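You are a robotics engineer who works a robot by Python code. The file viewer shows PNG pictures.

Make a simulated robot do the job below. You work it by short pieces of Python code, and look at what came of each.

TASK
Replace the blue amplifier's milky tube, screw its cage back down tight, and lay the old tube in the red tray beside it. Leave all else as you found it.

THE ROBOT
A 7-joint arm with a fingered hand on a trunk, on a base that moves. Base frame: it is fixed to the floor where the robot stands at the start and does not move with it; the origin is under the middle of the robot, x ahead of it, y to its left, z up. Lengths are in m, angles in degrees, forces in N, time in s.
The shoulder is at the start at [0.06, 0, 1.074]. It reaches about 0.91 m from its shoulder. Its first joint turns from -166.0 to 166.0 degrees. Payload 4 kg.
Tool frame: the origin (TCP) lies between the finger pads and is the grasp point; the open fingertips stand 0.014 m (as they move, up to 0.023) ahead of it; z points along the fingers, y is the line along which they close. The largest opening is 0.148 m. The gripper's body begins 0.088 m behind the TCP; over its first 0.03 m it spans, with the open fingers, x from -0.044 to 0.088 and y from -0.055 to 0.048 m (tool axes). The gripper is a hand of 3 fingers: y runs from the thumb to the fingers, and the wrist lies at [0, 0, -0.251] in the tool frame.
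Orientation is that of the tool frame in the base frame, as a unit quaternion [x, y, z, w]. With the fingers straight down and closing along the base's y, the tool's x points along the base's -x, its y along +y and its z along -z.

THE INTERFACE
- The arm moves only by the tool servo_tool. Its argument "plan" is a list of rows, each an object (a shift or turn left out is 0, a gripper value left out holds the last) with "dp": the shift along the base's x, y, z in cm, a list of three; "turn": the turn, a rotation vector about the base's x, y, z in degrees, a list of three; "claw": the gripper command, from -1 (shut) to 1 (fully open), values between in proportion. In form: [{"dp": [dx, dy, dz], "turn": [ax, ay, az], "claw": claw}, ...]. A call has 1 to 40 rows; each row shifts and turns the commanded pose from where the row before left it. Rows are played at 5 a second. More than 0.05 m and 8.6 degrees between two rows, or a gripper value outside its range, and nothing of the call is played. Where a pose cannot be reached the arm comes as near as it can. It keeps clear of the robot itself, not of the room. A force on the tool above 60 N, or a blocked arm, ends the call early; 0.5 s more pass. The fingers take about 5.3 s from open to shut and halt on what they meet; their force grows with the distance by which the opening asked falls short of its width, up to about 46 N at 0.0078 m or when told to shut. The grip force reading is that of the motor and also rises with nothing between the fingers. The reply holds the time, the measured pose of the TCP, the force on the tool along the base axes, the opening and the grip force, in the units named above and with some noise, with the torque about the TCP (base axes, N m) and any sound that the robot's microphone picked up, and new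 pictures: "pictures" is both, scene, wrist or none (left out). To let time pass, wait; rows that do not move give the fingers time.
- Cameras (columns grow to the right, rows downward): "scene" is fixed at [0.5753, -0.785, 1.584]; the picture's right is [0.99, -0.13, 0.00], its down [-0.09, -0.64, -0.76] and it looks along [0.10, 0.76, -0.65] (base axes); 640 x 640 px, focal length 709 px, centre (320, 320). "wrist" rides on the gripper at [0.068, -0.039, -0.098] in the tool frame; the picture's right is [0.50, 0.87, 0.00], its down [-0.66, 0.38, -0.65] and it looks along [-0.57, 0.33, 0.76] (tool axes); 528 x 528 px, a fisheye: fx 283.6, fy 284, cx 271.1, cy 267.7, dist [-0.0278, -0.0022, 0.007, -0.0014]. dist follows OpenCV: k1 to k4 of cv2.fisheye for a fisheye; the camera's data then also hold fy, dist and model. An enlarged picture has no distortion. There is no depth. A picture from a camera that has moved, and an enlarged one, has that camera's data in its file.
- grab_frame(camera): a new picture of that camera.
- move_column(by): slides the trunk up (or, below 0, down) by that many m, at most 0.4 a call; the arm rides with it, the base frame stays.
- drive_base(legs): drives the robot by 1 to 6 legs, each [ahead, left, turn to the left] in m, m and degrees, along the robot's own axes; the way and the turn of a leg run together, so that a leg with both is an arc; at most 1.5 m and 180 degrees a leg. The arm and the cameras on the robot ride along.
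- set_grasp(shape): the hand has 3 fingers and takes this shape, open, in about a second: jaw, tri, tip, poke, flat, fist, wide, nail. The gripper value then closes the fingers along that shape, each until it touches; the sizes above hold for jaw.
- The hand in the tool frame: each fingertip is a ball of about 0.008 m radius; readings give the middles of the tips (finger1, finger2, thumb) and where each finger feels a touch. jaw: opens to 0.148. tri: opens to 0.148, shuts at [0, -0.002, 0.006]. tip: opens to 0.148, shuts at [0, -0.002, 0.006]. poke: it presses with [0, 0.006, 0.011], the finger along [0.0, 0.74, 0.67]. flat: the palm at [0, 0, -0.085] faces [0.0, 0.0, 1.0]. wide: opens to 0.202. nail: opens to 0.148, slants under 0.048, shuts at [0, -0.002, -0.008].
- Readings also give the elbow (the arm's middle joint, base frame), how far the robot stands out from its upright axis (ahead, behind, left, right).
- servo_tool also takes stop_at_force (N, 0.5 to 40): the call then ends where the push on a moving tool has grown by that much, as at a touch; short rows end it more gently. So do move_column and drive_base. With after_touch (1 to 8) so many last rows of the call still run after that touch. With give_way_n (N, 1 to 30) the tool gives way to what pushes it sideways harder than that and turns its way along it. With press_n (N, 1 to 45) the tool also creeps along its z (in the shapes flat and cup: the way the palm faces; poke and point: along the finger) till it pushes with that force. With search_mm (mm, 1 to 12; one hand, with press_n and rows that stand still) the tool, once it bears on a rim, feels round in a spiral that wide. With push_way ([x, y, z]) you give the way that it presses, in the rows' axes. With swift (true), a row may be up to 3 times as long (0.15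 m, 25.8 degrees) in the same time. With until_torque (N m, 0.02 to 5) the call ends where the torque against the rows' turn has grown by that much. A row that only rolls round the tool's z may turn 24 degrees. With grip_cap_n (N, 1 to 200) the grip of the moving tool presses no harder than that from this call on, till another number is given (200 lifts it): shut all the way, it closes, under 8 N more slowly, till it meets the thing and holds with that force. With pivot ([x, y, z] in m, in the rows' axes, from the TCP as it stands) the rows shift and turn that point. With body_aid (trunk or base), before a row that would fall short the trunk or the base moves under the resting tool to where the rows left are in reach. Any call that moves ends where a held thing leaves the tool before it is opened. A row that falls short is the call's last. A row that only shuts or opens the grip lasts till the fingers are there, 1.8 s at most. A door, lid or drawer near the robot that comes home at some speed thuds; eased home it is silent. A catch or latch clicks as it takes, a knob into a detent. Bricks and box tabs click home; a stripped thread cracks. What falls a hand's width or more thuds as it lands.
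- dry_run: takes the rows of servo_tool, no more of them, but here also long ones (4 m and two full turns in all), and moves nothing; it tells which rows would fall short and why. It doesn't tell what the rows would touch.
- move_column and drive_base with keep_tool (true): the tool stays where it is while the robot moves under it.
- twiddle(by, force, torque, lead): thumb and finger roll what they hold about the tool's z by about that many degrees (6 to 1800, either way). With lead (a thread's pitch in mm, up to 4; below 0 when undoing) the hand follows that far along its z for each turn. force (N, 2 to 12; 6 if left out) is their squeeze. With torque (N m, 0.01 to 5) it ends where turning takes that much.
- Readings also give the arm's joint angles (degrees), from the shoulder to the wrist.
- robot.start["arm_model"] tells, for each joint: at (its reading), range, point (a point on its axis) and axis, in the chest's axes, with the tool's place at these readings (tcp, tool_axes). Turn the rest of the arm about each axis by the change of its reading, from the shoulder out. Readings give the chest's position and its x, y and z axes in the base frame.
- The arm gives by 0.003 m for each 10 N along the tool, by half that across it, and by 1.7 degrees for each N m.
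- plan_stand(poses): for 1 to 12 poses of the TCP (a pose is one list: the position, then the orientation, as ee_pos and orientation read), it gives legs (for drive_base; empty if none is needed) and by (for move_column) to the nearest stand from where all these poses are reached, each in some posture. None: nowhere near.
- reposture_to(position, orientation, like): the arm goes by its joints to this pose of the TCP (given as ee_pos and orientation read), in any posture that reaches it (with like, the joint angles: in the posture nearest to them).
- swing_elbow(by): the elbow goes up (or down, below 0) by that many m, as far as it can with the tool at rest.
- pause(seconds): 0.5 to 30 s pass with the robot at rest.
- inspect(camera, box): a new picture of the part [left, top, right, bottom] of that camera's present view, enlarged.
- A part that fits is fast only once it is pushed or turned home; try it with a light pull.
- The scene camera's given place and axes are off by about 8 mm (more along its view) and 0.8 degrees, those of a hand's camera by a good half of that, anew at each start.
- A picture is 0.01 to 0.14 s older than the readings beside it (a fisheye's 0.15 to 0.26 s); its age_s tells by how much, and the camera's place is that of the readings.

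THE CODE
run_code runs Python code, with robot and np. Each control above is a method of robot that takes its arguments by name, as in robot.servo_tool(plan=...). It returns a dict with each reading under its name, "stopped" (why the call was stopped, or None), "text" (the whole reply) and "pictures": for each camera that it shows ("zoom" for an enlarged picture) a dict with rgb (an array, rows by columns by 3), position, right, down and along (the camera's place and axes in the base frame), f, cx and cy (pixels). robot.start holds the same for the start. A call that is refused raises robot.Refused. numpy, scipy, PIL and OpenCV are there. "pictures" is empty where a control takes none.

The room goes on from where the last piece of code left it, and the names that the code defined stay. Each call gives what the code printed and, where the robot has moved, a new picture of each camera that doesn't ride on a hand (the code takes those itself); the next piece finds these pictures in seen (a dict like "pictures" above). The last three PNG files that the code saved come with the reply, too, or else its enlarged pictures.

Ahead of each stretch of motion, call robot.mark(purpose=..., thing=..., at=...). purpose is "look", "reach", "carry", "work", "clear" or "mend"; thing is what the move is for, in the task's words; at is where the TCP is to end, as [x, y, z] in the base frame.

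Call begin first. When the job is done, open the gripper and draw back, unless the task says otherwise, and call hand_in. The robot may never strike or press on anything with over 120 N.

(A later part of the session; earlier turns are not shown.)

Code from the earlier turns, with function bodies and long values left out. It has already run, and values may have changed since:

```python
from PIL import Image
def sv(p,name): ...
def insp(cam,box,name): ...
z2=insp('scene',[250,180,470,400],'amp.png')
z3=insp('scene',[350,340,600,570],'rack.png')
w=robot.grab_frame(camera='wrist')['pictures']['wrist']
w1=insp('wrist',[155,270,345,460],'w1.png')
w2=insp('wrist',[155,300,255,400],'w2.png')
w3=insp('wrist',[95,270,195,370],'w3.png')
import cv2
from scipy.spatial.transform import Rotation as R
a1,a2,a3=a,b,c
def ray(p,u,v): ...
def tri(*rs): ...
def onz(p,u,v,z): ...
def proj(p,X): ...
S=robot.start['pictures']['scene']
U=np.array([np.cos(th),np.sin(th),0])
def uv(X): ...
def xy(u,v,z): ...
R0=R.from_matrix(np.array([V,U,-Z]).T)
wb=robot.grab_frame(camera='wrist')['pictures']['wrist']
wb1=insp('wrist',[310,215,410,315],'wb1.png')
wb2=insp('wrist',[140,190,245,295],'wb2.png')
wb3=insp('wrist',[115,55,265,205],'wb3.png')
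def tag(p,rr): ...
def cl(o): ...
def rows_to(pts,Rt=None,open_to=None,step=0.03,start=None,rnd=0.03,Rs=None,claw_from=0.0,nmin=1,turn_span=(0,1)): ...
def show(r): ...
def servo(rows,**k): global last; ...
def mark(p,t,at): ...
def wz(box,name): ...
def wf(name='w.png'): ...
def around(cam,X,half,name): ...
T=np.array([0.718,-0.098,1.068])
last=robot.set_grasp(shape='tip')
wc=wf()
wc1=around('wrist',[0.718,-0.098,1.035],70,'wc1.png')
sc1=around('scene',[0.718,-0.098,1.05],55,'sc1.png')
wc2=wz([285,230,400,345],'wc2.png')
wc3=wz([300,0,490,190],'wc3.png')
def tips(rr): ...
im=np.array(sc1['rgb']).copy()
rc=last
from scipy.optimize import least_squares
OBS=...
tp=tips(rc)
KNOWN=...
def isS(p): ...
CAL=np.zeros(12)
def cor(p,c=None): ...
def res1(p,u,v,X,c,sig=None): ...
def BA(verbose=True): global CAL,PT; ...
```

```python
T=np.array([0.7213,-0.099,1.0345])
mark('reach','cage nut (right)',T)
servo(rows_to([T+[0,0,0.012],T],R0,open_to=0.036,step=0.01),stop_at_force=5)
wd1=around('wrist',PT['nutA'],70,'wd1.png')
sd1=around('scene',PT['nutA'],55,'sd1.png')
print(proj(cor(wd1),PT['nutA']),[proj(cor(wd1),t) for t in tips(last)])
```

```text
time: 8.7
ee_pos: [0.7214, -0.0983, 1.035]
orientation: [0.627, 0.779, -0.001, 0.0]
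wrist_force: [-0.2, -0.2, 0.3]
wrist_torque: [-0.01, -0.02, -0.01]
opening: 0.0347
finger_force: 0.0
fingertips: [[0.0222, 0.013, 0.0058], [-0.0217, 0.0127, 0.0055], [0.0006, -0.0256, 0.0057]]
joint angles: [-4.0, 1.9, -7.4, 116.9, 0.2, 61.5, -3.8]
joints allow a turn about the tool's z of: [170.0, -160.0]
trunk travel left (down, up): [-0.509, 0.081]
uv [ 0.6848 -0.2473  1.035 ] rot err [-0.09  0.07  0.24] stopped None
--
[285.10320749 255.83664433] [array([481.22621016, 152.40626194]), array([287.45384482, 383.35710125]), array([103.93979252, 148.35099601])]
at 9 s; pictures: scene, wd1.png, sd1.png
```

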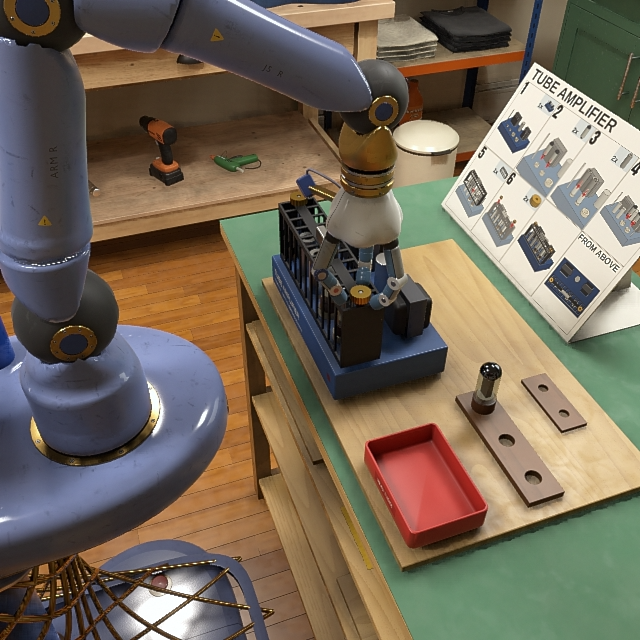

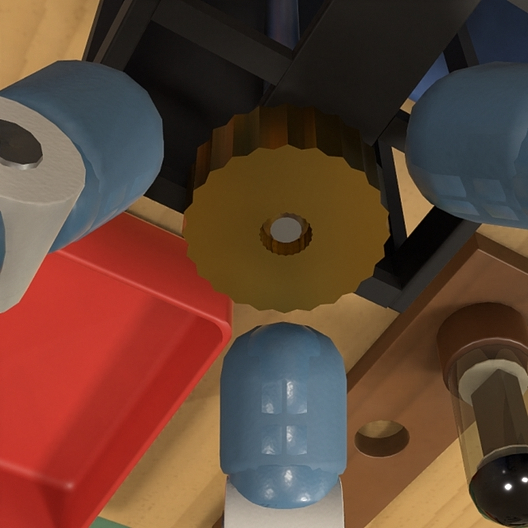

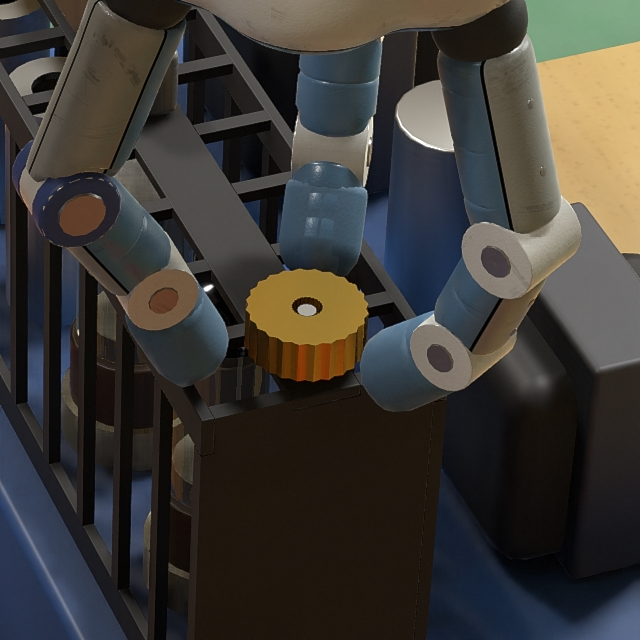

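```python
print(wd1['position'],wd1['age_s'],wd1['along'])
wd2=around('wrist',PT['nutA'],70,'wd2.png')
print(wd2['position'],wd2['age_s'],wd2['along'],wd2['f'],wd2['cx'],wd2['cy'],wd1['cx'],wd1['cy'])
print(proj(cor(wd2),PT['nutA']),[proj(cor(wd2),t) for t in tips(last)])
g=robot.grab_frame(camera='wrist'); print(g['text'],g['taken'])
for p in (wc,wc1,wc2,wc3,wb,wb1,wb2): print(p['position'],p['along'],p['age_s'])
```

```text
[ 0.6678 -0.0399  1.1315] 0.257 [ 0.4369 -0.4849 -0.7577]
[ 0.6678 -0.0399  1.1315] 0.257 [ 0.4369 -0.4849 -0.7577] 1014.2 264.0 305.5 264.0 305.5
[285.10320749 255.83664433] [array([481.22621016, 152.40626194]), array([287.45384482, 383.35710125]), array([103.93979252, 148.35099601])]
taken 
[ 0.6644 -0.038   1.1651] [ 0.4358 -0.4863 -0.7574] 0.232
[ 0.6644 -0.038   1.1651] [ 0.4358 -0.4863 -0.7574] 0.232
[ 0.6644 -0.038   1.1651] [ 0.4358 -0.4863 -0.7574] 0.232
[ 0.6644 -0.038   1.1651] [ 0.4358 -0.4863 -0.7574] 0.232
[ 0.6541 -0.2548  1.212 ] [ 0.4858  0.4374 -0.7567] 0.236
[ 0.6541 -0.2548  1.212 ] [ 0.4858  0.4374 -0.7567] 0.236
[ 0.6541 -0.2548  1.212 ] [ 0.4858  0.4374 -0.7567] 0.236
at 9 s; pictures: wd2.png
```

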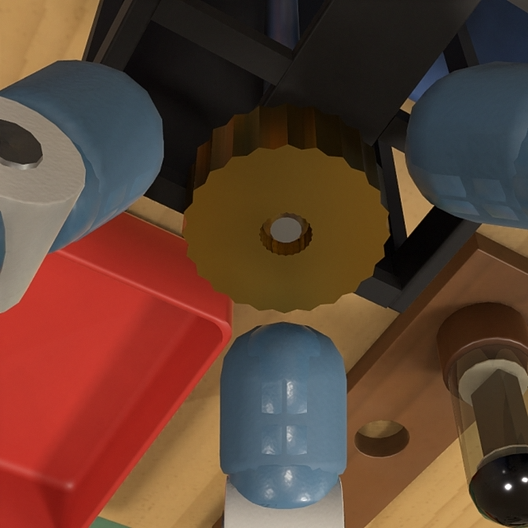

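```python
def settle(s=0.5):
    global last
    last=robot.pause(seconds=s); show(last); return last
settle()
wd2=around('wrist',PT['nutA'],70,'wd2.png'); rd=last
print(wd2['position'],proj(cor(wd2),PT['nutA']),[proj(cor(wd2),t) for t in tips(last)],proj(cor(wd2),PT['rh2']),proj(cor(wd2),PT['rf']))
sd2=around('scene',PT['nutA'],55,'sd2.png')
print([proj(cor(sd2),t) for t in tips(last)])
```

```text
time: 9.2
ee_pos: [0.7213, -0.0983, 1.0352]
orientation: [0.627, 0.779, -0.001, 0.0]
wrist_force: [-0.1, -0.2, -0.2]
mean force: [0.33, 0.29, 0.31]
wrist_torque: [-0.01, 0.0, 0.01]
opening: 0.0347
finger_force: 0.1
fingertips: [[0.0222, 0.013, 0.0058], [-0.0217, 0.0127, 0.0055], [0.0006, -0.0256, 0.0057]]
joint angles: [-4.0, 1.8, -7.4, 116.9, 0.2, 61.5, -3.8]
trunk travel left (down, up): [-0.509, 0.081]
uv [ 0.6847 -0.2473  1.0352] rot err [-0.09  0.07  0.24] stopped None
--
[ 0.6677 -0.0399  1.1316] [285.32584958 255.40395207] [array([480.95039228, 152.41694062]), array([287.15338484, 383.49110732]), array([103.42549934, 148.47529617])] [378.6760602  447.76197772] [476.87466367 255.05721616]
[array([322.36371307, 241.87668104]), array([400.25889746, 359.951197  ]), array([193.46064533, 336.31716306])]
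at 9 s; pictures: scene, wd2.png, sd2.png
```

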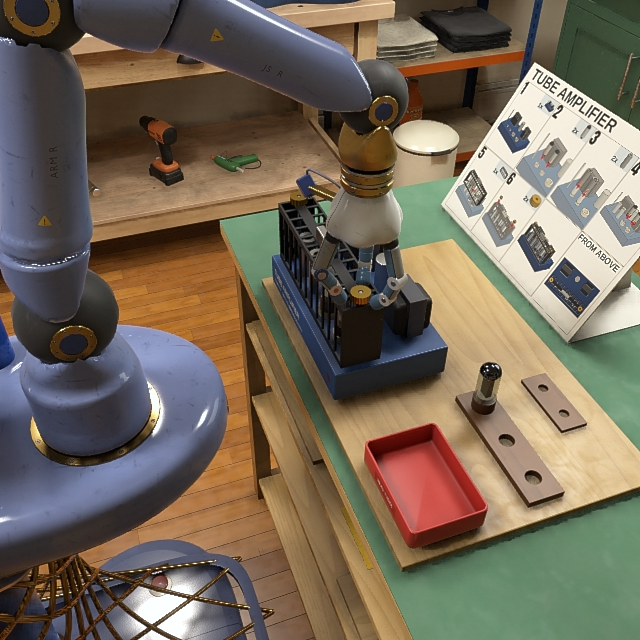

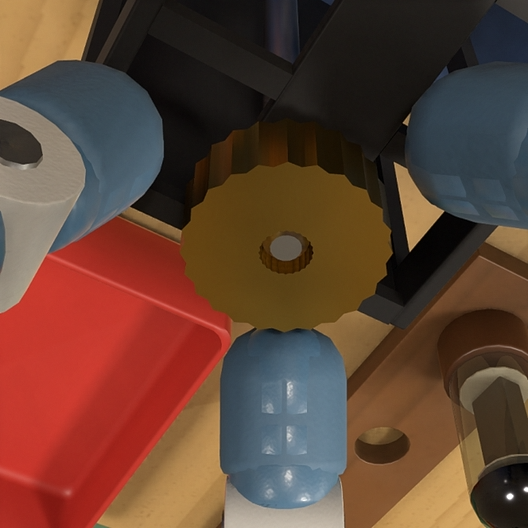

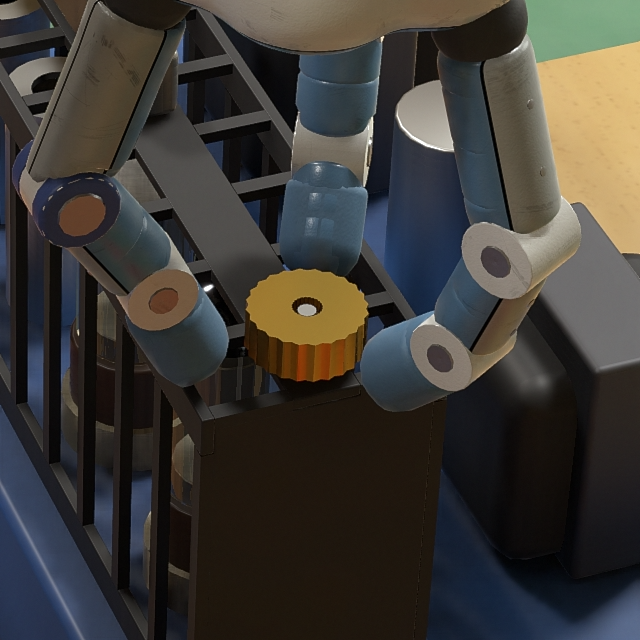

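```python
mark('work','cage nut (right)',np.array(last['ee_pos'])+[0,0,0.002])
last=robot.twiddle(by=-720,force=8,lead=-1.0); show(last)
settle()
we=wz([210,194,350,334],'we.png')
se=around('scene',PT['nutA'],55,'se.png')
```

```text
time: 63.0
ee_pos: [0.7211, -0.0986, 1.0363]
orientation: [0.628, 0.778, 0.004, -0.001]
wrist_force: [-0.5, 0.1, 0.0]
mean force: [-0.44, -0.1, 0.31]
wrist_torque: [-0.03, -0.04, -0.01]
opening: 0.0295
finger_force: 0.0
fingertips: [[0.0199, 0.012, 0.0062], [-0.0189, 0.011, 0.0063], [-0.0003, -0.0228, 0.0056]]
joint angles: [0.1, 1.4, -3.5, 117.2, 0.5, 61.1, -4.1]
trunk travel left (down, up): [-0.509, 0.081]
fingers rolled: -720.0
strokes: 6
uv [ 0.6844 -0.2476  1.0363] rot err [ 0.43 -0.2   0.08] stopped None
--
time: 63.5
ee_pos: [0.7211, -0.0986, 1.0363]
orientation: [0.628, 0.778, 0.004, -0.001]
wrist_force: [-0.4, 0.1, 0.0]
mean force: [0.23, -0.03, 0.34]
wrist_torque: [0.02, 0.02, 0.02]
opening: 0.0295
finger_force: 0.1
fingertips: [[0.0199, 0.012, 0.0062], [-0.0189, 0.011, 0.0063], [-0.0003, -0.0228, 0.0056]]
joint angles: [0.1, 1.4, -3.5, 117.2, 0.5, 61.1, -4.1]
trunk travel left (down, up): [-0.509, 0.081]
uv [ 0.6844 -0.2476  1.0363] rot err [ 0.43 -0.2   0.08] stopped None
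--
at 64 s; pictures: scene, we.png, se.png
```

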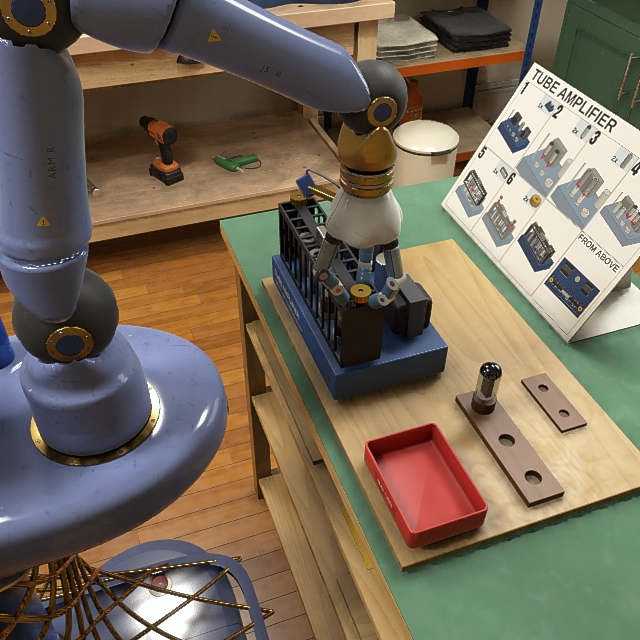

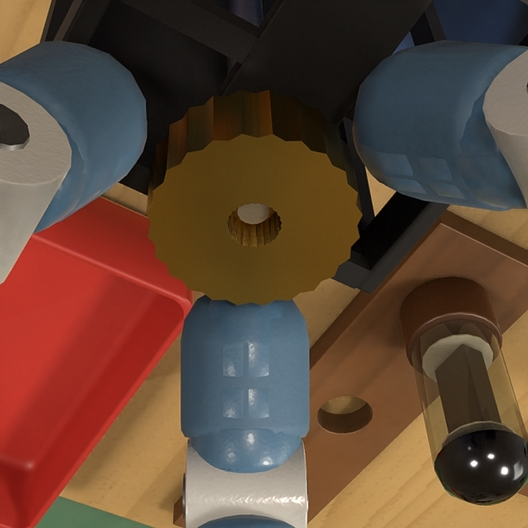

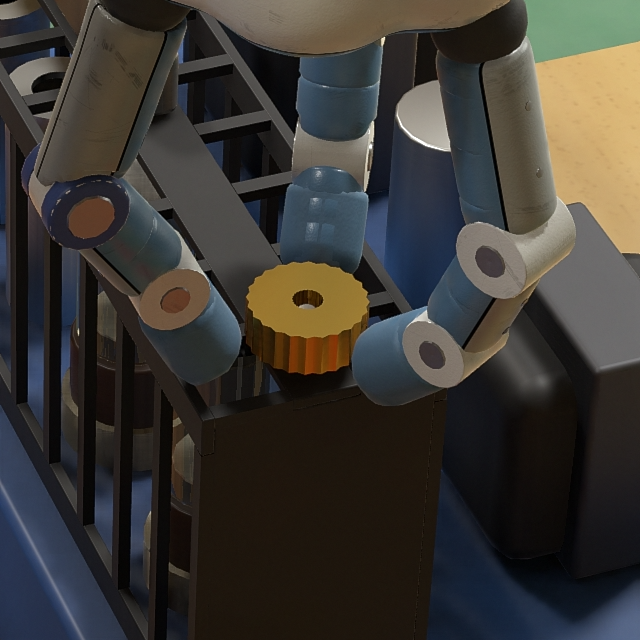

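```python
import time
t0=time.time()
mark('work','cage nut (right)',np.array(last['ee_pos'])+[0,0,0.005])
last=robot.twiddle(by=-1800,force=6,lead=-1.0); show(last)
print(time.time()-t0)
we=wz([210,194,350,334],'we.png')
se=around('scene',PT['nutA'],55,'se.png')
```

```text
time: 116.0
ee_pos: [0.7226, -0.099, 1.0437]
orientation: [-0.523, 0.853, 0.0, 0.004]
wrist_force: [0.2, -0.5, -0.3]
wrist_torque: [0.01, 0.01, 0.02]
opening: 0.019
finger_force: 6.2
fingertips: [[0.0158, 0.01, 0.0056], [-0.0161, 0.0082, 0.0058], [0.0002, -0.0169, 0.0057]]
touch: [[0.0105, 0.0054, 0.0059], [-0.0108, 0.0075, 0.0061], [0.001, -0.0121, 0.0058]]
joint angles: [3.5, 1.1, 0.1, 116.2, 0.1, 62.3, -144.5]
trunk travel left (down, up): [-0.509, 0.081]
fingers rolled: -860.0
strokes: 6
stopped: it has come off its thread and is still held
uv [ 0.6858 -0.2483  1.0437] rot err [ -0.38  -0.46 140.93] stopped it has come off its thread and is still held
--
83.32007002830505
at 116 s; pictures: scene, we.png, se.png
```

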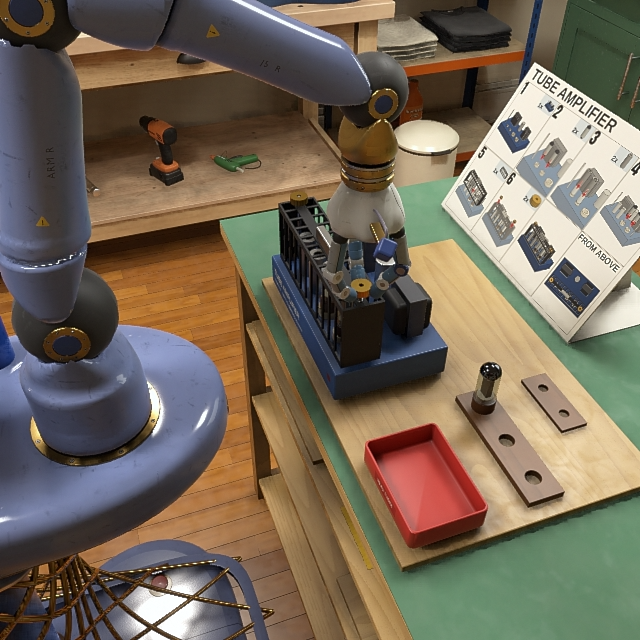

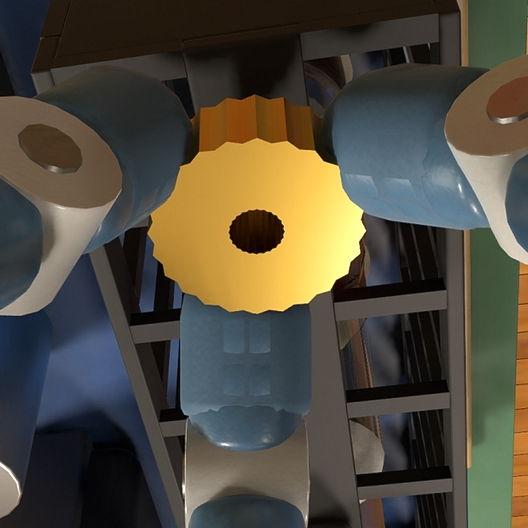

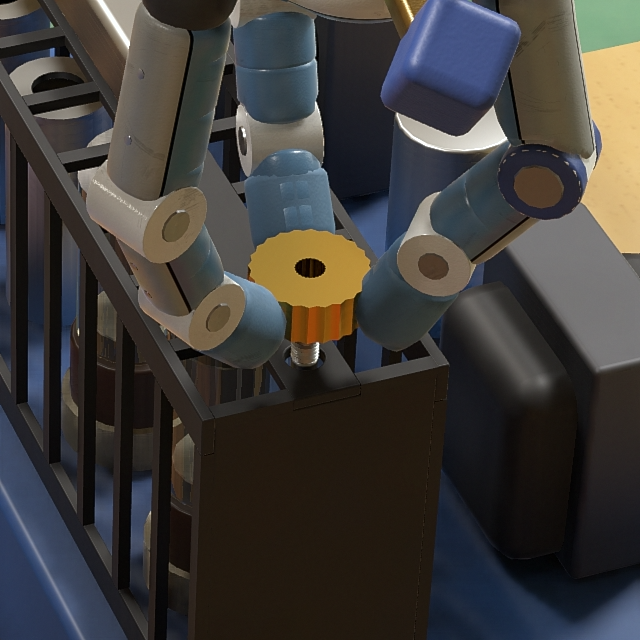

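```python
print('board back corner',uv(onz(cor(wc2),216,519,0.863)),uv(onz(cor(z2),588,172,0.863)))
print('board back edge',uv(onz(cor(z3),466,0,0.863)),uv(onz(cor(z3),639,192,0.863)),uv(onz(cor(wb2),0,427,0.863)))
print('trafo top',uv(tri(ray(cor(z2),512,349),ray(cor(wb1),131,500))[0]))
print('amp corner',uv(onz(cor(z2),576,484,0.918)))
NA=xy(0.93,-0.265,0.895)
p0=np.array(last['ee_pos'])
rows=rows_to([p0+[0,0,0.012]],step=0.008)+rows_to([p0+[0,0,0.04],xy(0.93,-0.265,1.05),NA],R0,start=p0+[0,0,0.012],rnd=0.08,step=0.03)
print(len(rows)); print(robot.dry_run(plan=rows)['text'])
```

```text
board back corner [ 0.9842 -0.5236  0.863 ] [0.9824 0.0341 0.863 ]
board back edge [ 0.9828 -0.2267  0.863 ] [ 0.9853 -0.3912  0.863 ] [ 0.9866 -0.4402  0.863 ]
trafo top [ 0.8797 -0.0784  0.8561]
amp corner [ 0.8106 -0.2682  0.918 ]
23
every row is in reach
fingertips at the last pose, as now bent (base frame): [[0.971, -0.047, 0.889], [0.977, -0.078, 0.888], [0.948, -0.068, 0.888]]
at 116 s; pictures: scene
```

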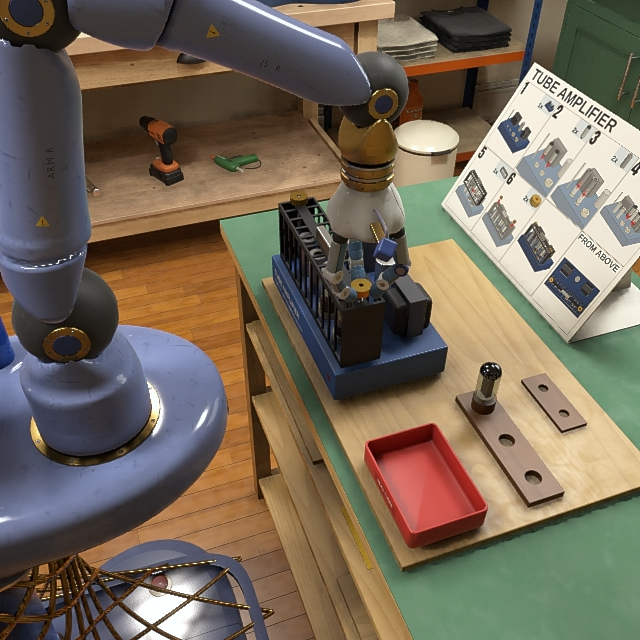

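```python
mark('carry','cage nut (right)',xy(0.93,-0.265,0.878))
servo(rows)
settle()
wf1=wf()
wf2=wz([210,170,350,310],'we.png')
sf=around('scene',NA,50,'se.png'); rf=last
```

```text
time: 117.1
ee_pos: [0.722, -0.1011, 1.0645]
orientation: [-0.501, 0.865, -0.001, 0.004]
wrist_force: [0.0, 0.5, -0.5]
wrist_torque: [0.0, -0.05, 0.05]
opening: 0.0
finger_force: 0.0
fingertips: [[-0.0117, 0.005, -0.0048], [-0.0105, -0.0115, 0.0015], [-0.0008, 0.0004, -0.0002]]
joint angles: [3.6, -0.1, 0.1, 113.8, 0.0, 65.9, -141.5]
joints allow a turn about the tool's z of: [310.0, -30.0]
trunk travel left (down, up): [-0.509, 0.081]
stopped in row 4: the held thing left the tool; the commanded pose is now the measured one
uv [ 0.6848 -0.2502  1.0645] rot err [ -0.49  -0.37 138.06] stopped stopped in row 4: the held thing left the tool; the commanded pose is now the measured one
--
time: 117.6
ee_pos: [0.7222, -0.101, 1.0641]
orientation: [-0.5, 0.866, 0.0, 0.003]
wrist_force: [0.1, 0.2, 0.5]
mean force: [0.22, 0.03, -0.1]
wrist_torque: [-0.03, 0.0, -0.01]
opening: 0.0
finger_force: 2.7
fingertips: [[0.0015, 0.0071, 0.0051], [-0.0104, 0.0017, 0.0071], [0.0004, -0.0058, 0.0063]]
joint angles: [3.6, -0.1, 0.1, 113.8, 0.0, 65.9, -141.6]
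trunk travel left (down, up): [-0.509, 0.081]
uv [ 0.685  -0.2501  1.0641] rot err [ -0.28  -0.34 137.9 ] stopped None
--
at 118 s; pictures: scene, w.png, we.png, se.png
```

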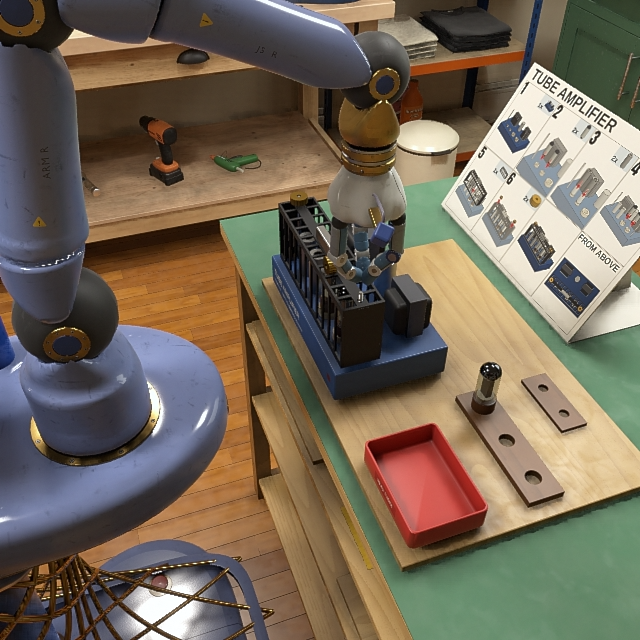

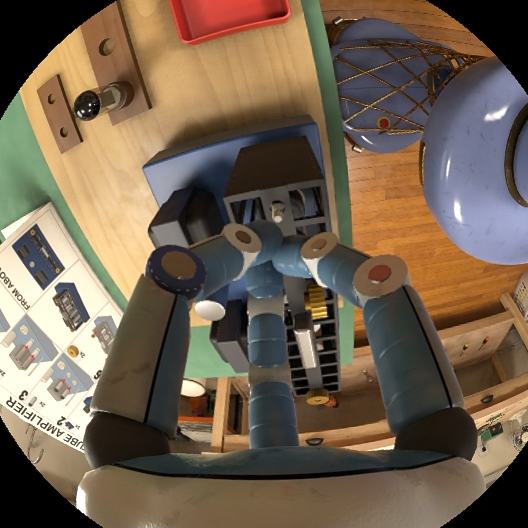

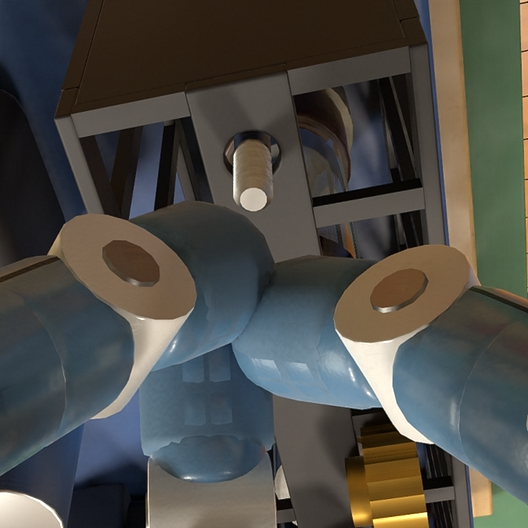

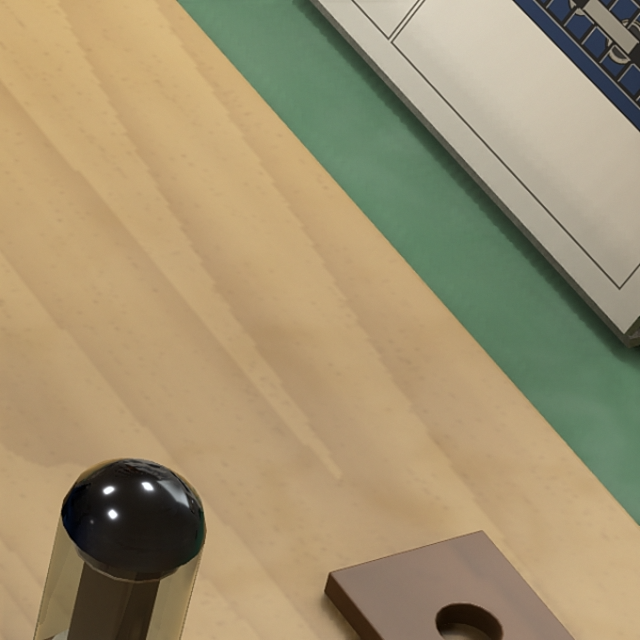

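```python
settle(1.0)
sg=insp('scene',[285,215,385,315],'se.png')
wg=wz([265,255,365,355],'we.png')
wg2=wz([215,160,345,290],'we2.png')
```

```text
time: 118.6
ee_pos: [0.7221, -0.1011, 1.0641]
orientation: [-0.5, 0.866, 0.0, 0.003]
wrist_force: [0.3, 0.6, 0.0]
mean force: [0.04, -0.12, 0.18]
wrist_torque: [0.01, 0.04, 0.0]
opening: 0.0
finger_force: 2.9
fingertips: [[0.0021, 0.0066, 0.0037], [-0.0098, 0.0015, 0.0069], [0.0004, -0.0058, 0.0063]]
joint angles: [3.6, -0.1, 0.1, 113.8, 0.0, 65.9, -141.6]
trunk travel left (down, up): [-0.509, 0.081]
uv [ 0.6849 -0.2502  1.0641] rot err [ -0.28  -0.34 137.9 ] stopped None
--
at 119 s; pictures: scene, se.png, we.png, we2.png
```

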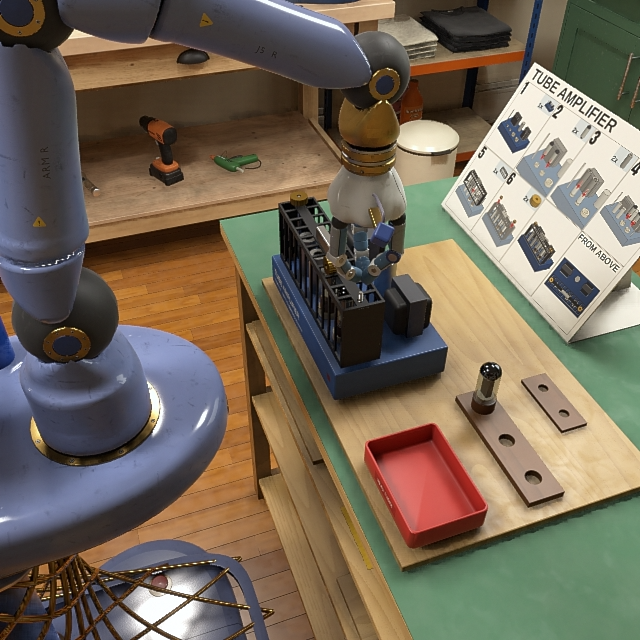

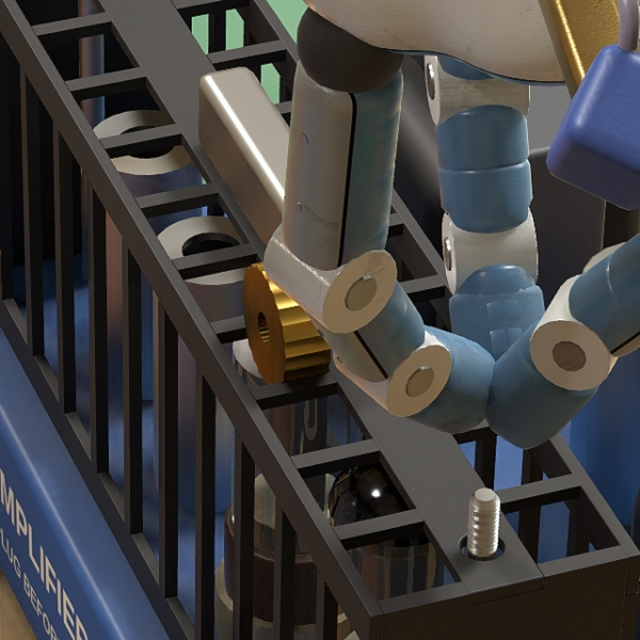

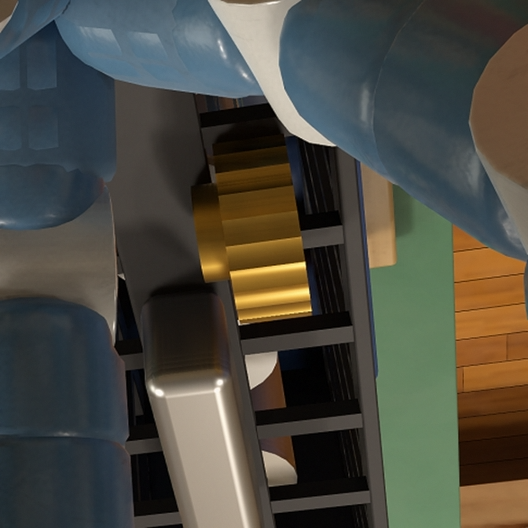

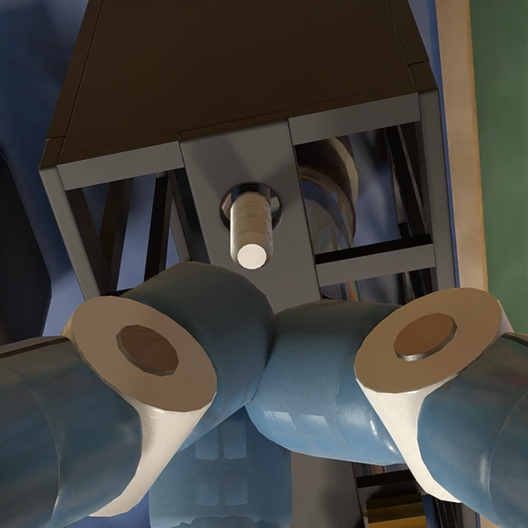

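```python
OBS['nutA']=[(sc1,318.5,370),(wb1,224.5,264),(wd2,286,252),(w2,106,411)]
OBS['studA']=[(sg,485,496),(wg2,252,256),(wd2,286,247),(wb1,224,261)]
OBS['cnf']+=[(wg2,438,90)]
OBS['cnb']=[(a2,540,249),(wb1,61,291),(wg2,40,168)]
OBS['rh2']+=[(wd2,383,445),(wf1,108,47)]
OBS['rf']+=[(wd2,480,252)]
OBS['h1']+=[(wf1,64,132)]
OBS['h2']+=[(wf1,51,95)]
OBS['nutB']+=[(wf1,317,400)]
OBS['cap']+=[(wf1,209,311)]
BA()
print('face centre',uv(tri(ray(cor(sg),263,328),ray(cor(wg),300,230))[0]))
for nm,q,z in [('knurl top-face edge top',(305,263),1.039),('knurl hub-side top',(231,272),1.039),('hub end',(197,234),1.029),('handle bottom',(180,290),1.018),('handle top',(185,380),1.039),('bar1',(232,120),1.018),('bar2',(325,238),1.018),('bar3',(300,340),1.018),('strip edge',(246,360),1.018),('rail in',(355,360),1.018)]:
    print(nm,uv(onz(cor(wg),*q,z)))
def circ(c,ax,r,n=48):
    ax=np.array(ax,float)/np.linalg.norm(ax); e1=np.cross(ax,[0.3,0.5,0.81]); e1/=np.linalg.norm(e1); e2=np.cross(ax,e1)
    return [np.array(c)+r*(np.cos(t)*e1+np.sin(t)*e2) for t in np.linspace(0,2*np.pi,n)]
def overlay(p,curves,name):
    im=np.array(p['rgb']).copy(); q=cor(p)
    for cv in curves: cv2.polylines(im,[np.round(np.array([proj(q,X) for X in cv])*16).astype(np.int32)],False,(0,255,0),1,cv2.LINE_AA,4)
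    Image.fromarray(im).save(name)
def nutc(top,ax): return [circ(top,ax,0.013),circ(top,ax,0.003),circ(top+ax*0.010,ax,0.013),circ(top+ax*0.014,ax,0.006)]
F=tri(ray(cor(sg),263,328),ray(cor(wg),300,230))[0]
overlay(sg,nutc(F,U),'o1.png'); overlay(wg,nutc(F,U),'o2.png')
```

```text
cal [ 1.1 -1.4  6.3 -6.   2.5 -3.4 -2.2  1.7  1.4  3.6  0.2  0.2] rms 0.64 max 2.1
nutA [ 0.7211 -0.0984  1.0317] [ 0.6844 -0.2474  1.0317] [0.3 0.4 0.8]
cnf [ 0.6959 -0.1172  1.018 ] [ 0.6558 -0.2605  1.018 ] [0.3 0.8 1.1]
cnb [ 0.7521 -0.1043  1.017 ] [ 0.7135 -0.2596  1.017 ] [0.5 1.  1.5]
cff [0.639  0.1455 1.0185] [0.6553 0.0083 1.0185] [1.1 1.9 1.6]
rf [ 0.8515 -0.1445  0.8736] [ 0.8023 -0.3197  0.8736] [0.6 0.6 1.4]
rb [ 0.8983 -0.1352  0.8759] [ 0.85   -0.3205  0.8759] [1.3 0.6 2. ]
rh2 [ 0.8944 -0.2286  0.8745] [ 0.8266 -0.411   0.8745] [0.9 0.7 1.5]
rh3 [ 0.907  -0.2894  0.8753] [ 0.8262 -0.4731  0.8753] [1.3 1.1 2.1]
h1 [ 0.9762 -0.1435  0.8722] [ 0.9244 -0.3449  0.8722] [1.2 0.7 1.6]
h2 [ 0.9858 -0.1921  0.8727] [ 0.9237 -0.3945  0.8727] [1.2 0.7 1.7]
k1 [ 0.9892 -0.1157  0.8723] [ 0.943  -0.3205  0.8723] [1.3 0.7 1.8]
k2 [ 1.0102 -0.2117  0.8721] [ 0.9434 -0.4188  0.8721] [1.4 0.8 1.8]
k3 [ 0.952  -0.1236  0.8714] [ 0.905  -0.3205  0.8714] [1.1 0.7 1.6]
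k4 [ 0.9734 -0.219   0.8702] [ 0.9059 -0.4182  0.8702] [1.6 1.  2.1]
cap [0.7867 0.0401 0.9771] [ 0.7776 -0.1256  0.9771] [1.2 2.  2.1]
nutB [0.6695 0.1384 1.0328] [ 0.6836 -0.005   1.0328] [1.  1.8 1.5]
lamp [ 0.6812 -0.1072  0.894 ] [ 0.6436 -0.2476  0.894 ] [0.8 1.2 1.6]
b1 [0.9506 0.2288 0.8706] [0.9775 0.0244 0.8706] [3.3 5.9 4.9]
b2 [ 0.725  -0.3787  0.8625] [ 0.6295 -0.5223  0.8625] [0.8 1.1 1.9]
studA [ 0.7211 -0.0982  1.0304] [ 0.6845 -0.2472  1.0304] [0.2 0.4 0.8]
known [ 0.7  0.5  1.4 -0.7  1.5  0.5 -0.7 -0.2 -0.3  0.1  0.3  1.3]
face centre [ 0.6654 -0.1726  1.025 ]
knurl top-face edge top [ 0.6656 -0.1802  1.039 ]
knurl hub-side top [ 0.6754 -0.1804  1.039 ]
hub end [ 0.6795 -0.1776  1.029 ]
handle bottom [ 0.6844 -0.1531  1.018 ]
handle top [ 0.6846 -0.1583  1.039 ]
bar1 [ 0.6722 -0.1879  1.018 ]
bar2 [ 0.6613 -0.1606  1.018 ]
bar3 [ 0.6671 -0.1367  1.018 ]
strip edge [ 0.6763 -0.1332  1.018 ]
rail in [ 0.6587 -0.1296  1.018 ]
at 119 s; pictures: o1.png, o2.png
```

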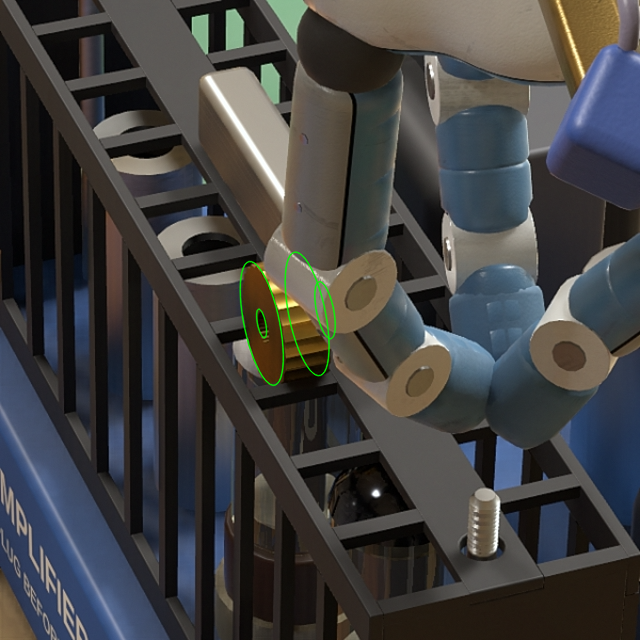

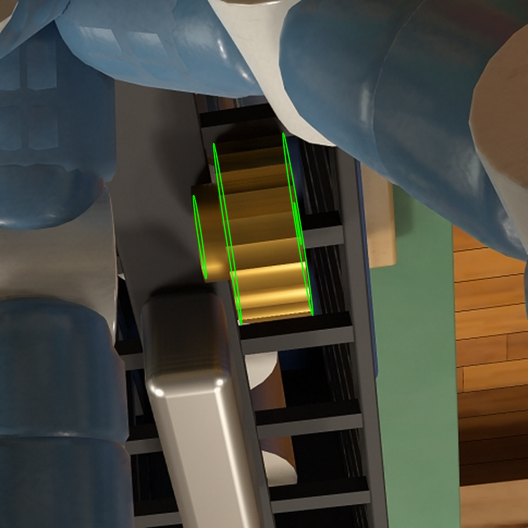

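```python
def Rz(d): return R.from_rotvec([0,0,d],degrees=True)*R0
T=xy(0.6683,-0.1732,1.034)
mark('mend','cage nut (right)',T)
servo(rows_to([T+[0,0,0.032],T+[0,0,0.022]],Rz(60),open_to=0.035,step=0.015,rnd=0.01),grip_cap_n=4)
servo(rows_to([T],Rz(60),step=0.008),stop_at_force=3)
settle()
wh=wz([200,160,350,310],'we.png')
sh=insp('scene',[285,215,385,315],'se.png')
```

```text
time: 121.5
ee_pos: [0.6915, -0.0276, 1.0551]
orientation: [0.155, 0.988, -0.003, 0.0]
wrist_force: [-0.2, 0.4, -0.9]
wrist_torque: [-0.02, 0.0, 0.02]
opening: 0.0341
finger_force: 0.1
fingertips: [[0.0225, 0.0135, 0.0054], [-0.022, 0.0134, 0.0065], [0.0002, -0.0261, 0.0055]]
joint angles: [-2.1, -1.3, 7.6, 116.6, -0.1, 64.8, -50.5]
joints allow a turn about the tool's z of: [220.0, -120.0]
trunk travel left (down, up): [-0.509, 0.081]
uv [ 0.6704 -0.1719  1.0551] rot err [-0.28  0.23 60.07] stopped None
--
time: 122.9
ee_pos: [0.6896, -0.0312, 1.0349]
orientation: [0.154, 0.988, 0.001, -0.001]
wrist_force: [-0.6, -0.1, 0.1]
wrist_torque: [0.0, 0.01, -0.02]
opening: 0.0341
finger_force: 0.2
fingertips: [[0.0225, 0.0135, 0.0054], [-0.022, 0.0134, 0.0065], [0.0002, -0.0261, 0.0055]]
joint angles: [-1.9, -0.5, 7.3, 119.6, 0.3, 60.8, -51.3]
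joints allow a turn about the tool's z of: [220.0, -120.0]
trunk travel left (down, up): [-0.509, 0.081]
uv [ 0.6677 -0.1751  1.0349] rot err [1.700e-01 2.000e-02 6.018e+01] stopped None
--
time: 123.4
ee_pos: [0.6894, -0.0312, 1.0348]
orientation: [0.154, 0.988, 0.001, 0.0]
wrist_force: [-0.8, -0.2, 0.0]
mean force: [-0.15, -0.41, 0.08]
wrist_torque: [0.02, -0.01, -0.04]
opening: 0.0341
finger_force: 0.1
fingertips: [[0.0225, 0.0135, 0.0054], [-0.022, 0.0134, 0.0065], [0.0002, -0.0261, 0.0055]]
joint angles: [-1.9, -0.5, 7.3, 119.7, 0.3, 60.7, -51.3]
trunk travel left (down, up): [-0.509, 0.081]
uv [ 0.6675 -0.175   1.0348] rot err [ 0.09 -0.08 60.18] stopped None
--
at 123 s; pictures: scene, we.png, se.png
```

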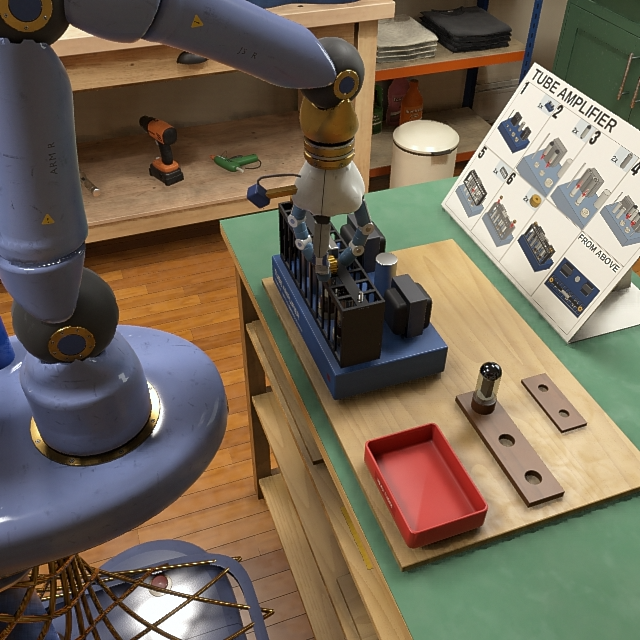

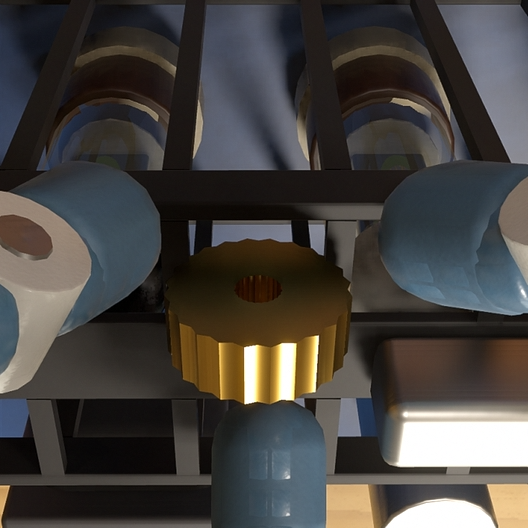

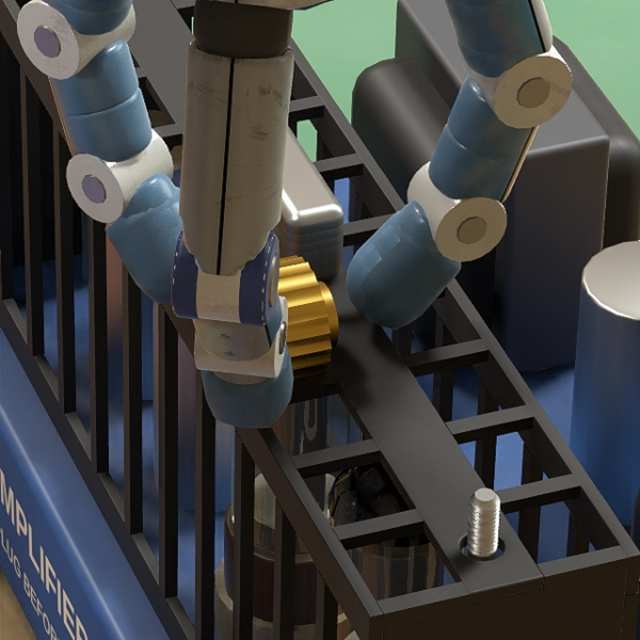

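```python
print('face',uv(tri(ray(cor(sg),263,328),ray(cor(wg),300,230),ray(cor(wh),258,289))[0]),tri(ray(cor(sg),263,328),ray(cor(wg),300,230),ray(cor(wh),258,289))[1])
print('handle',uv(onz(cor(wh),376,345,1.018)),uv(onz(cor(wh),386,440,1.039)))
print('rail',uv(onz(cor(wh),270,200,1.018)),uv(onz(cor(wh),270,220,1.018)),'back rail',uv(onz(cor(wh),100,485,1.018)))
print([proj(cor(sh),t).round() for t in tips(last)],[proj(cor(wh),t).round() for t in tips(last)])
F=tri(ray(cor(sg),263,328),ray(cor(wg),300,230),ray(cor(wh),258,289))[0]
overlay(wh,nutc(F,U),'o1.png')
wh0=wf()
wh2=around('wrist',PT['studA'],50,'wh2.png'); print(proj(cor(wh2),PT['studA']))
```

```text
face [ 0.6651 -0.173   1.025 ] [0.001, 0.0013, 0.0006]
handle [ 0.6799 -0.1545  1.018 ] [ 0.6802 -0.1553  1.039 ]
rail [ 0.6543 -0.1715  1.018 ] [ 0.6575 -0.1714  1.018 ] back rail [ 0.7118 -0.201   1.018 ]
[array([180., 261.]), array([390., 288.]), array([252., 386.])] [array([421., 247.]), array([249., 452.]), array([ 70., 245.])]
[313.69203342 251.61266368]
at 123 s; pictures: o1.png, w.png, wh2.png
```

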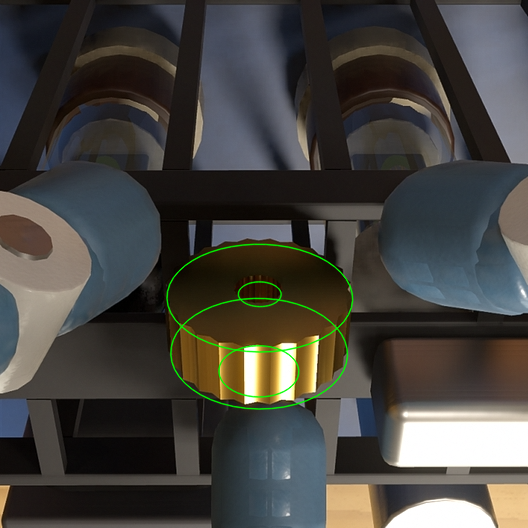

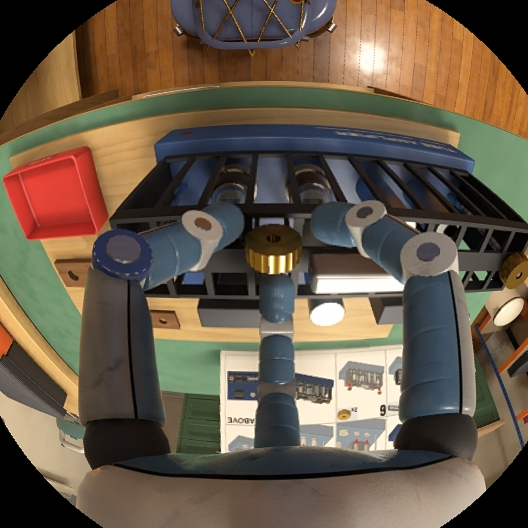

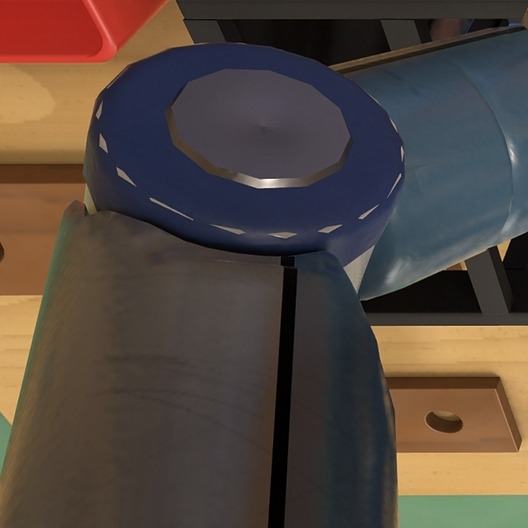

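```python
for n,p in [('w',w),('wb',wb),('wc',wc),('wd2',wd2),('wf1',wf1),('wg',wg),('wh',wh),('wh0',wh0)]:
    Rt=R.from_quat(p['q']); print(n,(Rt.inv().apply(np.array(p['position'])-p['ee'])*1000).round(1),Rt.inv().apply(p['along']).round(4),p['f'],p['cx'],p['cy'])
print(last['fingertips'],[proj(cor(wh0),t).round(1) for t in tips(last)])
print(rd['fingertips'],[proj(cor(dict(wh0,**{k:wd2[k] for k in('position','right','down','along')})),t).round(1) for t in tips(rd)])
print(proj(cor(wh2),PT['h1']),proj(cor(wh0),PT['h1']),proj(cor(wh0),PT['cap']),proj(cor(wh0),PT['nutB']))
print(last['robot x, y, heading'],last['chest position'],rd['robot x, y, heading'],rd['chest position'])
```

```text
w [ 68.7 -39.3 -97.4] [-0.5652  0.3292  0.7564] 283.6 271.1 267.7
wb [ 68.5 -39.  -95.5] [-0.5657  0.3275  0.7567] 283.6 271.1 267.7
wc [ 69.7 -39.5 -98.5] [-0.5663  0.3246  0.7576] 283.6 271.1 267.7
wd2 [ 68.4 -40.  -96.4] [-0.5662  0.3248  0.7576] 1014.2 264.0 305.5
wf1 [ 66.3 -38.3 -96.6] [-0.5669  0.3252  0.7569] 283.6 271.1 267.7
wg [ 66.2 -38.3 -96.6] [-0.5668  0.3254  0.7569] 1389.5 30.5 65.2
wh [ 69.9 -37.6 -96.3] [-0.5652  0.3294  0.7564] 919.5 249.3 382.5
wh0 [ 69.9 -37.6 -96.3] [-0.5652  0.3294  0.7564] 283.6 271.1 267.7
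[[0.0225, 0.0135, 0.0054], [-0.022, 0.0134, 0.0065], [0.0002, -0.0261, 0.0055]] [array([323.2, 226.8]), array([271.1, 289.3]), array([217., 226.])]
[[0.0222, 0.013, 0.0058], [-0.0217, 0.0127, 0.0055], [0.0006, -0.0256, 0.0057]] [array([329.5, 226.8]), array([277., 290.]), array([226.6, 225.5])]
[435.22866796 424.88257101] [160.99216169 322.01233149] [326.76821256 315.82213803] [519.02450298 276.969458  ]
[0.3165, -0.1646, 11.8] [0.3187, -0.1644, 1.0742] [0.3165, -0.1646, 11.8] [0.3188, -0.1644, 1.0742]
at 123 s; pictures: none, as the robot has not moved
```

```python
Rt=R.from_quat(wd2['q']); CAMT=np.array([0.068,-0.039,-0.0965]); CAMR=Rt.inv().as_matrix()@np.array([wd2['right'],wd2['down'],wd2['along']]).T
CAMR=R.from_matrix(CAMR).as_matrix()
USE_EE=True
def cor(p,c=None):
    c=CAL if c is None else c
    s=isS(p); c=c[:6] if s else c[6:12]
    if s or not USE_EE:
        M=np.array([p['right'],p['down'],p['along']],float).T; o=np.array(p['position'])
    else:
        Rm=R.from_quat(p['q']).as_matrix(); M=Rm@CAMR; o=p['ee']+Rm@CAMT
    q=dict(p); q['position']=o+M@c[:3]
    M=M@R.from_rotvec(c[3:]).as_matrix(); q['right'],q['down'],q['along']=M.T
    return q
OBS['face']=[(sg,263,328),(wg,300,230),(wh,258,289)]
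OBS['h1']+=[(wh2,443,421)]; OBS['cap']+=[(wh0,327,313)]; OBS['nutB']+=[(wh0,520,273)]
rh=last; tp=tips(rh)
KNOWN+=[(sh,392,285,tp[1],0.001),(sh,249,388,tp[2],0.001),(wh,441,243,tp[0],0.001),(wh,268,455,tp[1],0.001),(wh,99,240,tp[2],0.001)]
tp=tips(rd); KNOWN+=[(sd2,321,240,tp[0],0.001),(sd2,400,368,tp[1],0.001),(sd2,188,345,tp[2],0.001)]
USE_EE=False; BA(False); print({k:uv(PT[k]) for k in ('face','studA','nutB')})
USE_EE=True; BA(); 
```

```text
cal [ 3.7 -3.5  3.9 -8.3 -0.5 -3.4 -2.4  2.2  1.3  5.3  1.  -0.8] rms 0.87 max 4.5
{'face': array([ 0.6651, -0.1733,  1.0247]), 'studA': array([ 0.6845, -0.2474,  1.0306]), 'nutB': array([ 0.683 , -0.0044,  1.0324])}
cal [  4.8  -5.7   5.2 -11.1  -1.   -6.9  -3.7   2.    1.    3.7   6.7  -3.2] rms 0.75 max 3.1
nutA [ 0.7215 -0.099   1.0321] [ 0.6848 -0.248   1.0321] [0.3 0.4 0.6]
cnf [ 0.6962 -0.1183  1.0185] [ 0.6559 -0.2617  1.0185] [0.3 0.6 0.8]
cnb [ 0.7518 -0.107   1.0196] [ 0.7127 -0.2622  1.0196] [0.5 1.  1.3]
cff [0.6382 0.1444 1.0178] [0.6542 0.0074 1.0178] [0.9 1.8 1.4]
rf [ 0.8525 -0.1443  0.8732] [ 0.8033 -0.3198  0.8732] [0.7 0.6 1.2]
rb [ 0.8986 -0.135   0.8762] [ 0.8504 -0.3203  0.8762] [1.3 0.6 1.8]
rh2 [ 0.8957 -0.2284  0.8745] [ 0.828  -0.4111  0.8745] [0.9 0.6 1.2]
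rh3 [ 0.9087 -0.2893  0.8759] [ 0.8278 -0.4733  0.8759] [1.3 1.1 2. ]
h1 [ 0.9772 -0.1428  0.8715] [ 0.9255 -0.3445  0.8715] [1.  0.6 1.3]
h2 [ 0.9871 -0.1914  0.8724] [ 0.925  -0.3941  0.8724] [1.2 0.7 1.5]
k1 [ 0.99  -0.115  0.872] [ 0.9439 -0.32    0.872 ] [1.3 0.7 1.6]
k2 [ 1.0116 -0.2109  0.8719] [ 0.9449 -0.4183  0.8719] [1.3 0.7 1.5]
k3 [ 0.9531 -0.1229  0.8708] [ 0.9061 -0.32    0.8708] [1.1 0.7 1.4]
k4 [ 0.9749 -0.2185  0.8704] [ 0.9074 -0.418   0.8704] [1.6 1.  2. ]
cap [0.7856 0.0379 0.9777] [ 0.7761 -0.1276  0.9777] [1.  1.6 1.6]
nutB [0.6686 0.1376 1.0319] [ 0.6826 -0.0056  1.0319] [0.8 1.7 1.3]
lamp [ 0.6817 -0.1073  0.893 ] [ 0.6441 -0.2478  0.893 ] [0.8 1.2 1.5]
b1 [0.9497 0.2295 0.8687] [0.9767 0.0253 0.8687] [3.1 5.8 4.7]
b2 [ 0.7268 -0.3798  0.8636] [ 0.6311 -0.5237  0.8636] [0.8 1.  1.8]
studA [ 0.7216 -0.0991  1.0308] [ 0.6848 -0.2481  1.0308] [0.3 0.4 0.6]
face [ 0.6867 -0.0334  1.0266] [ 0.6644 -0.1766  1.0266] [0.3 0.4 0.7]
known [ 0.4  0.5  0.8 -0.5  1.1  0.5  0.9 -0.6  0.5  0.   0.9  0.5 -0.4  0.3
  0.4 -0.7  1.  -0.1  0.3 -1.2 -0.1 -0.4  0.1  0.5 -0.2 -1.4  1.  -1.7]
at 123 s; pictures: none, as the robot has not moved
```

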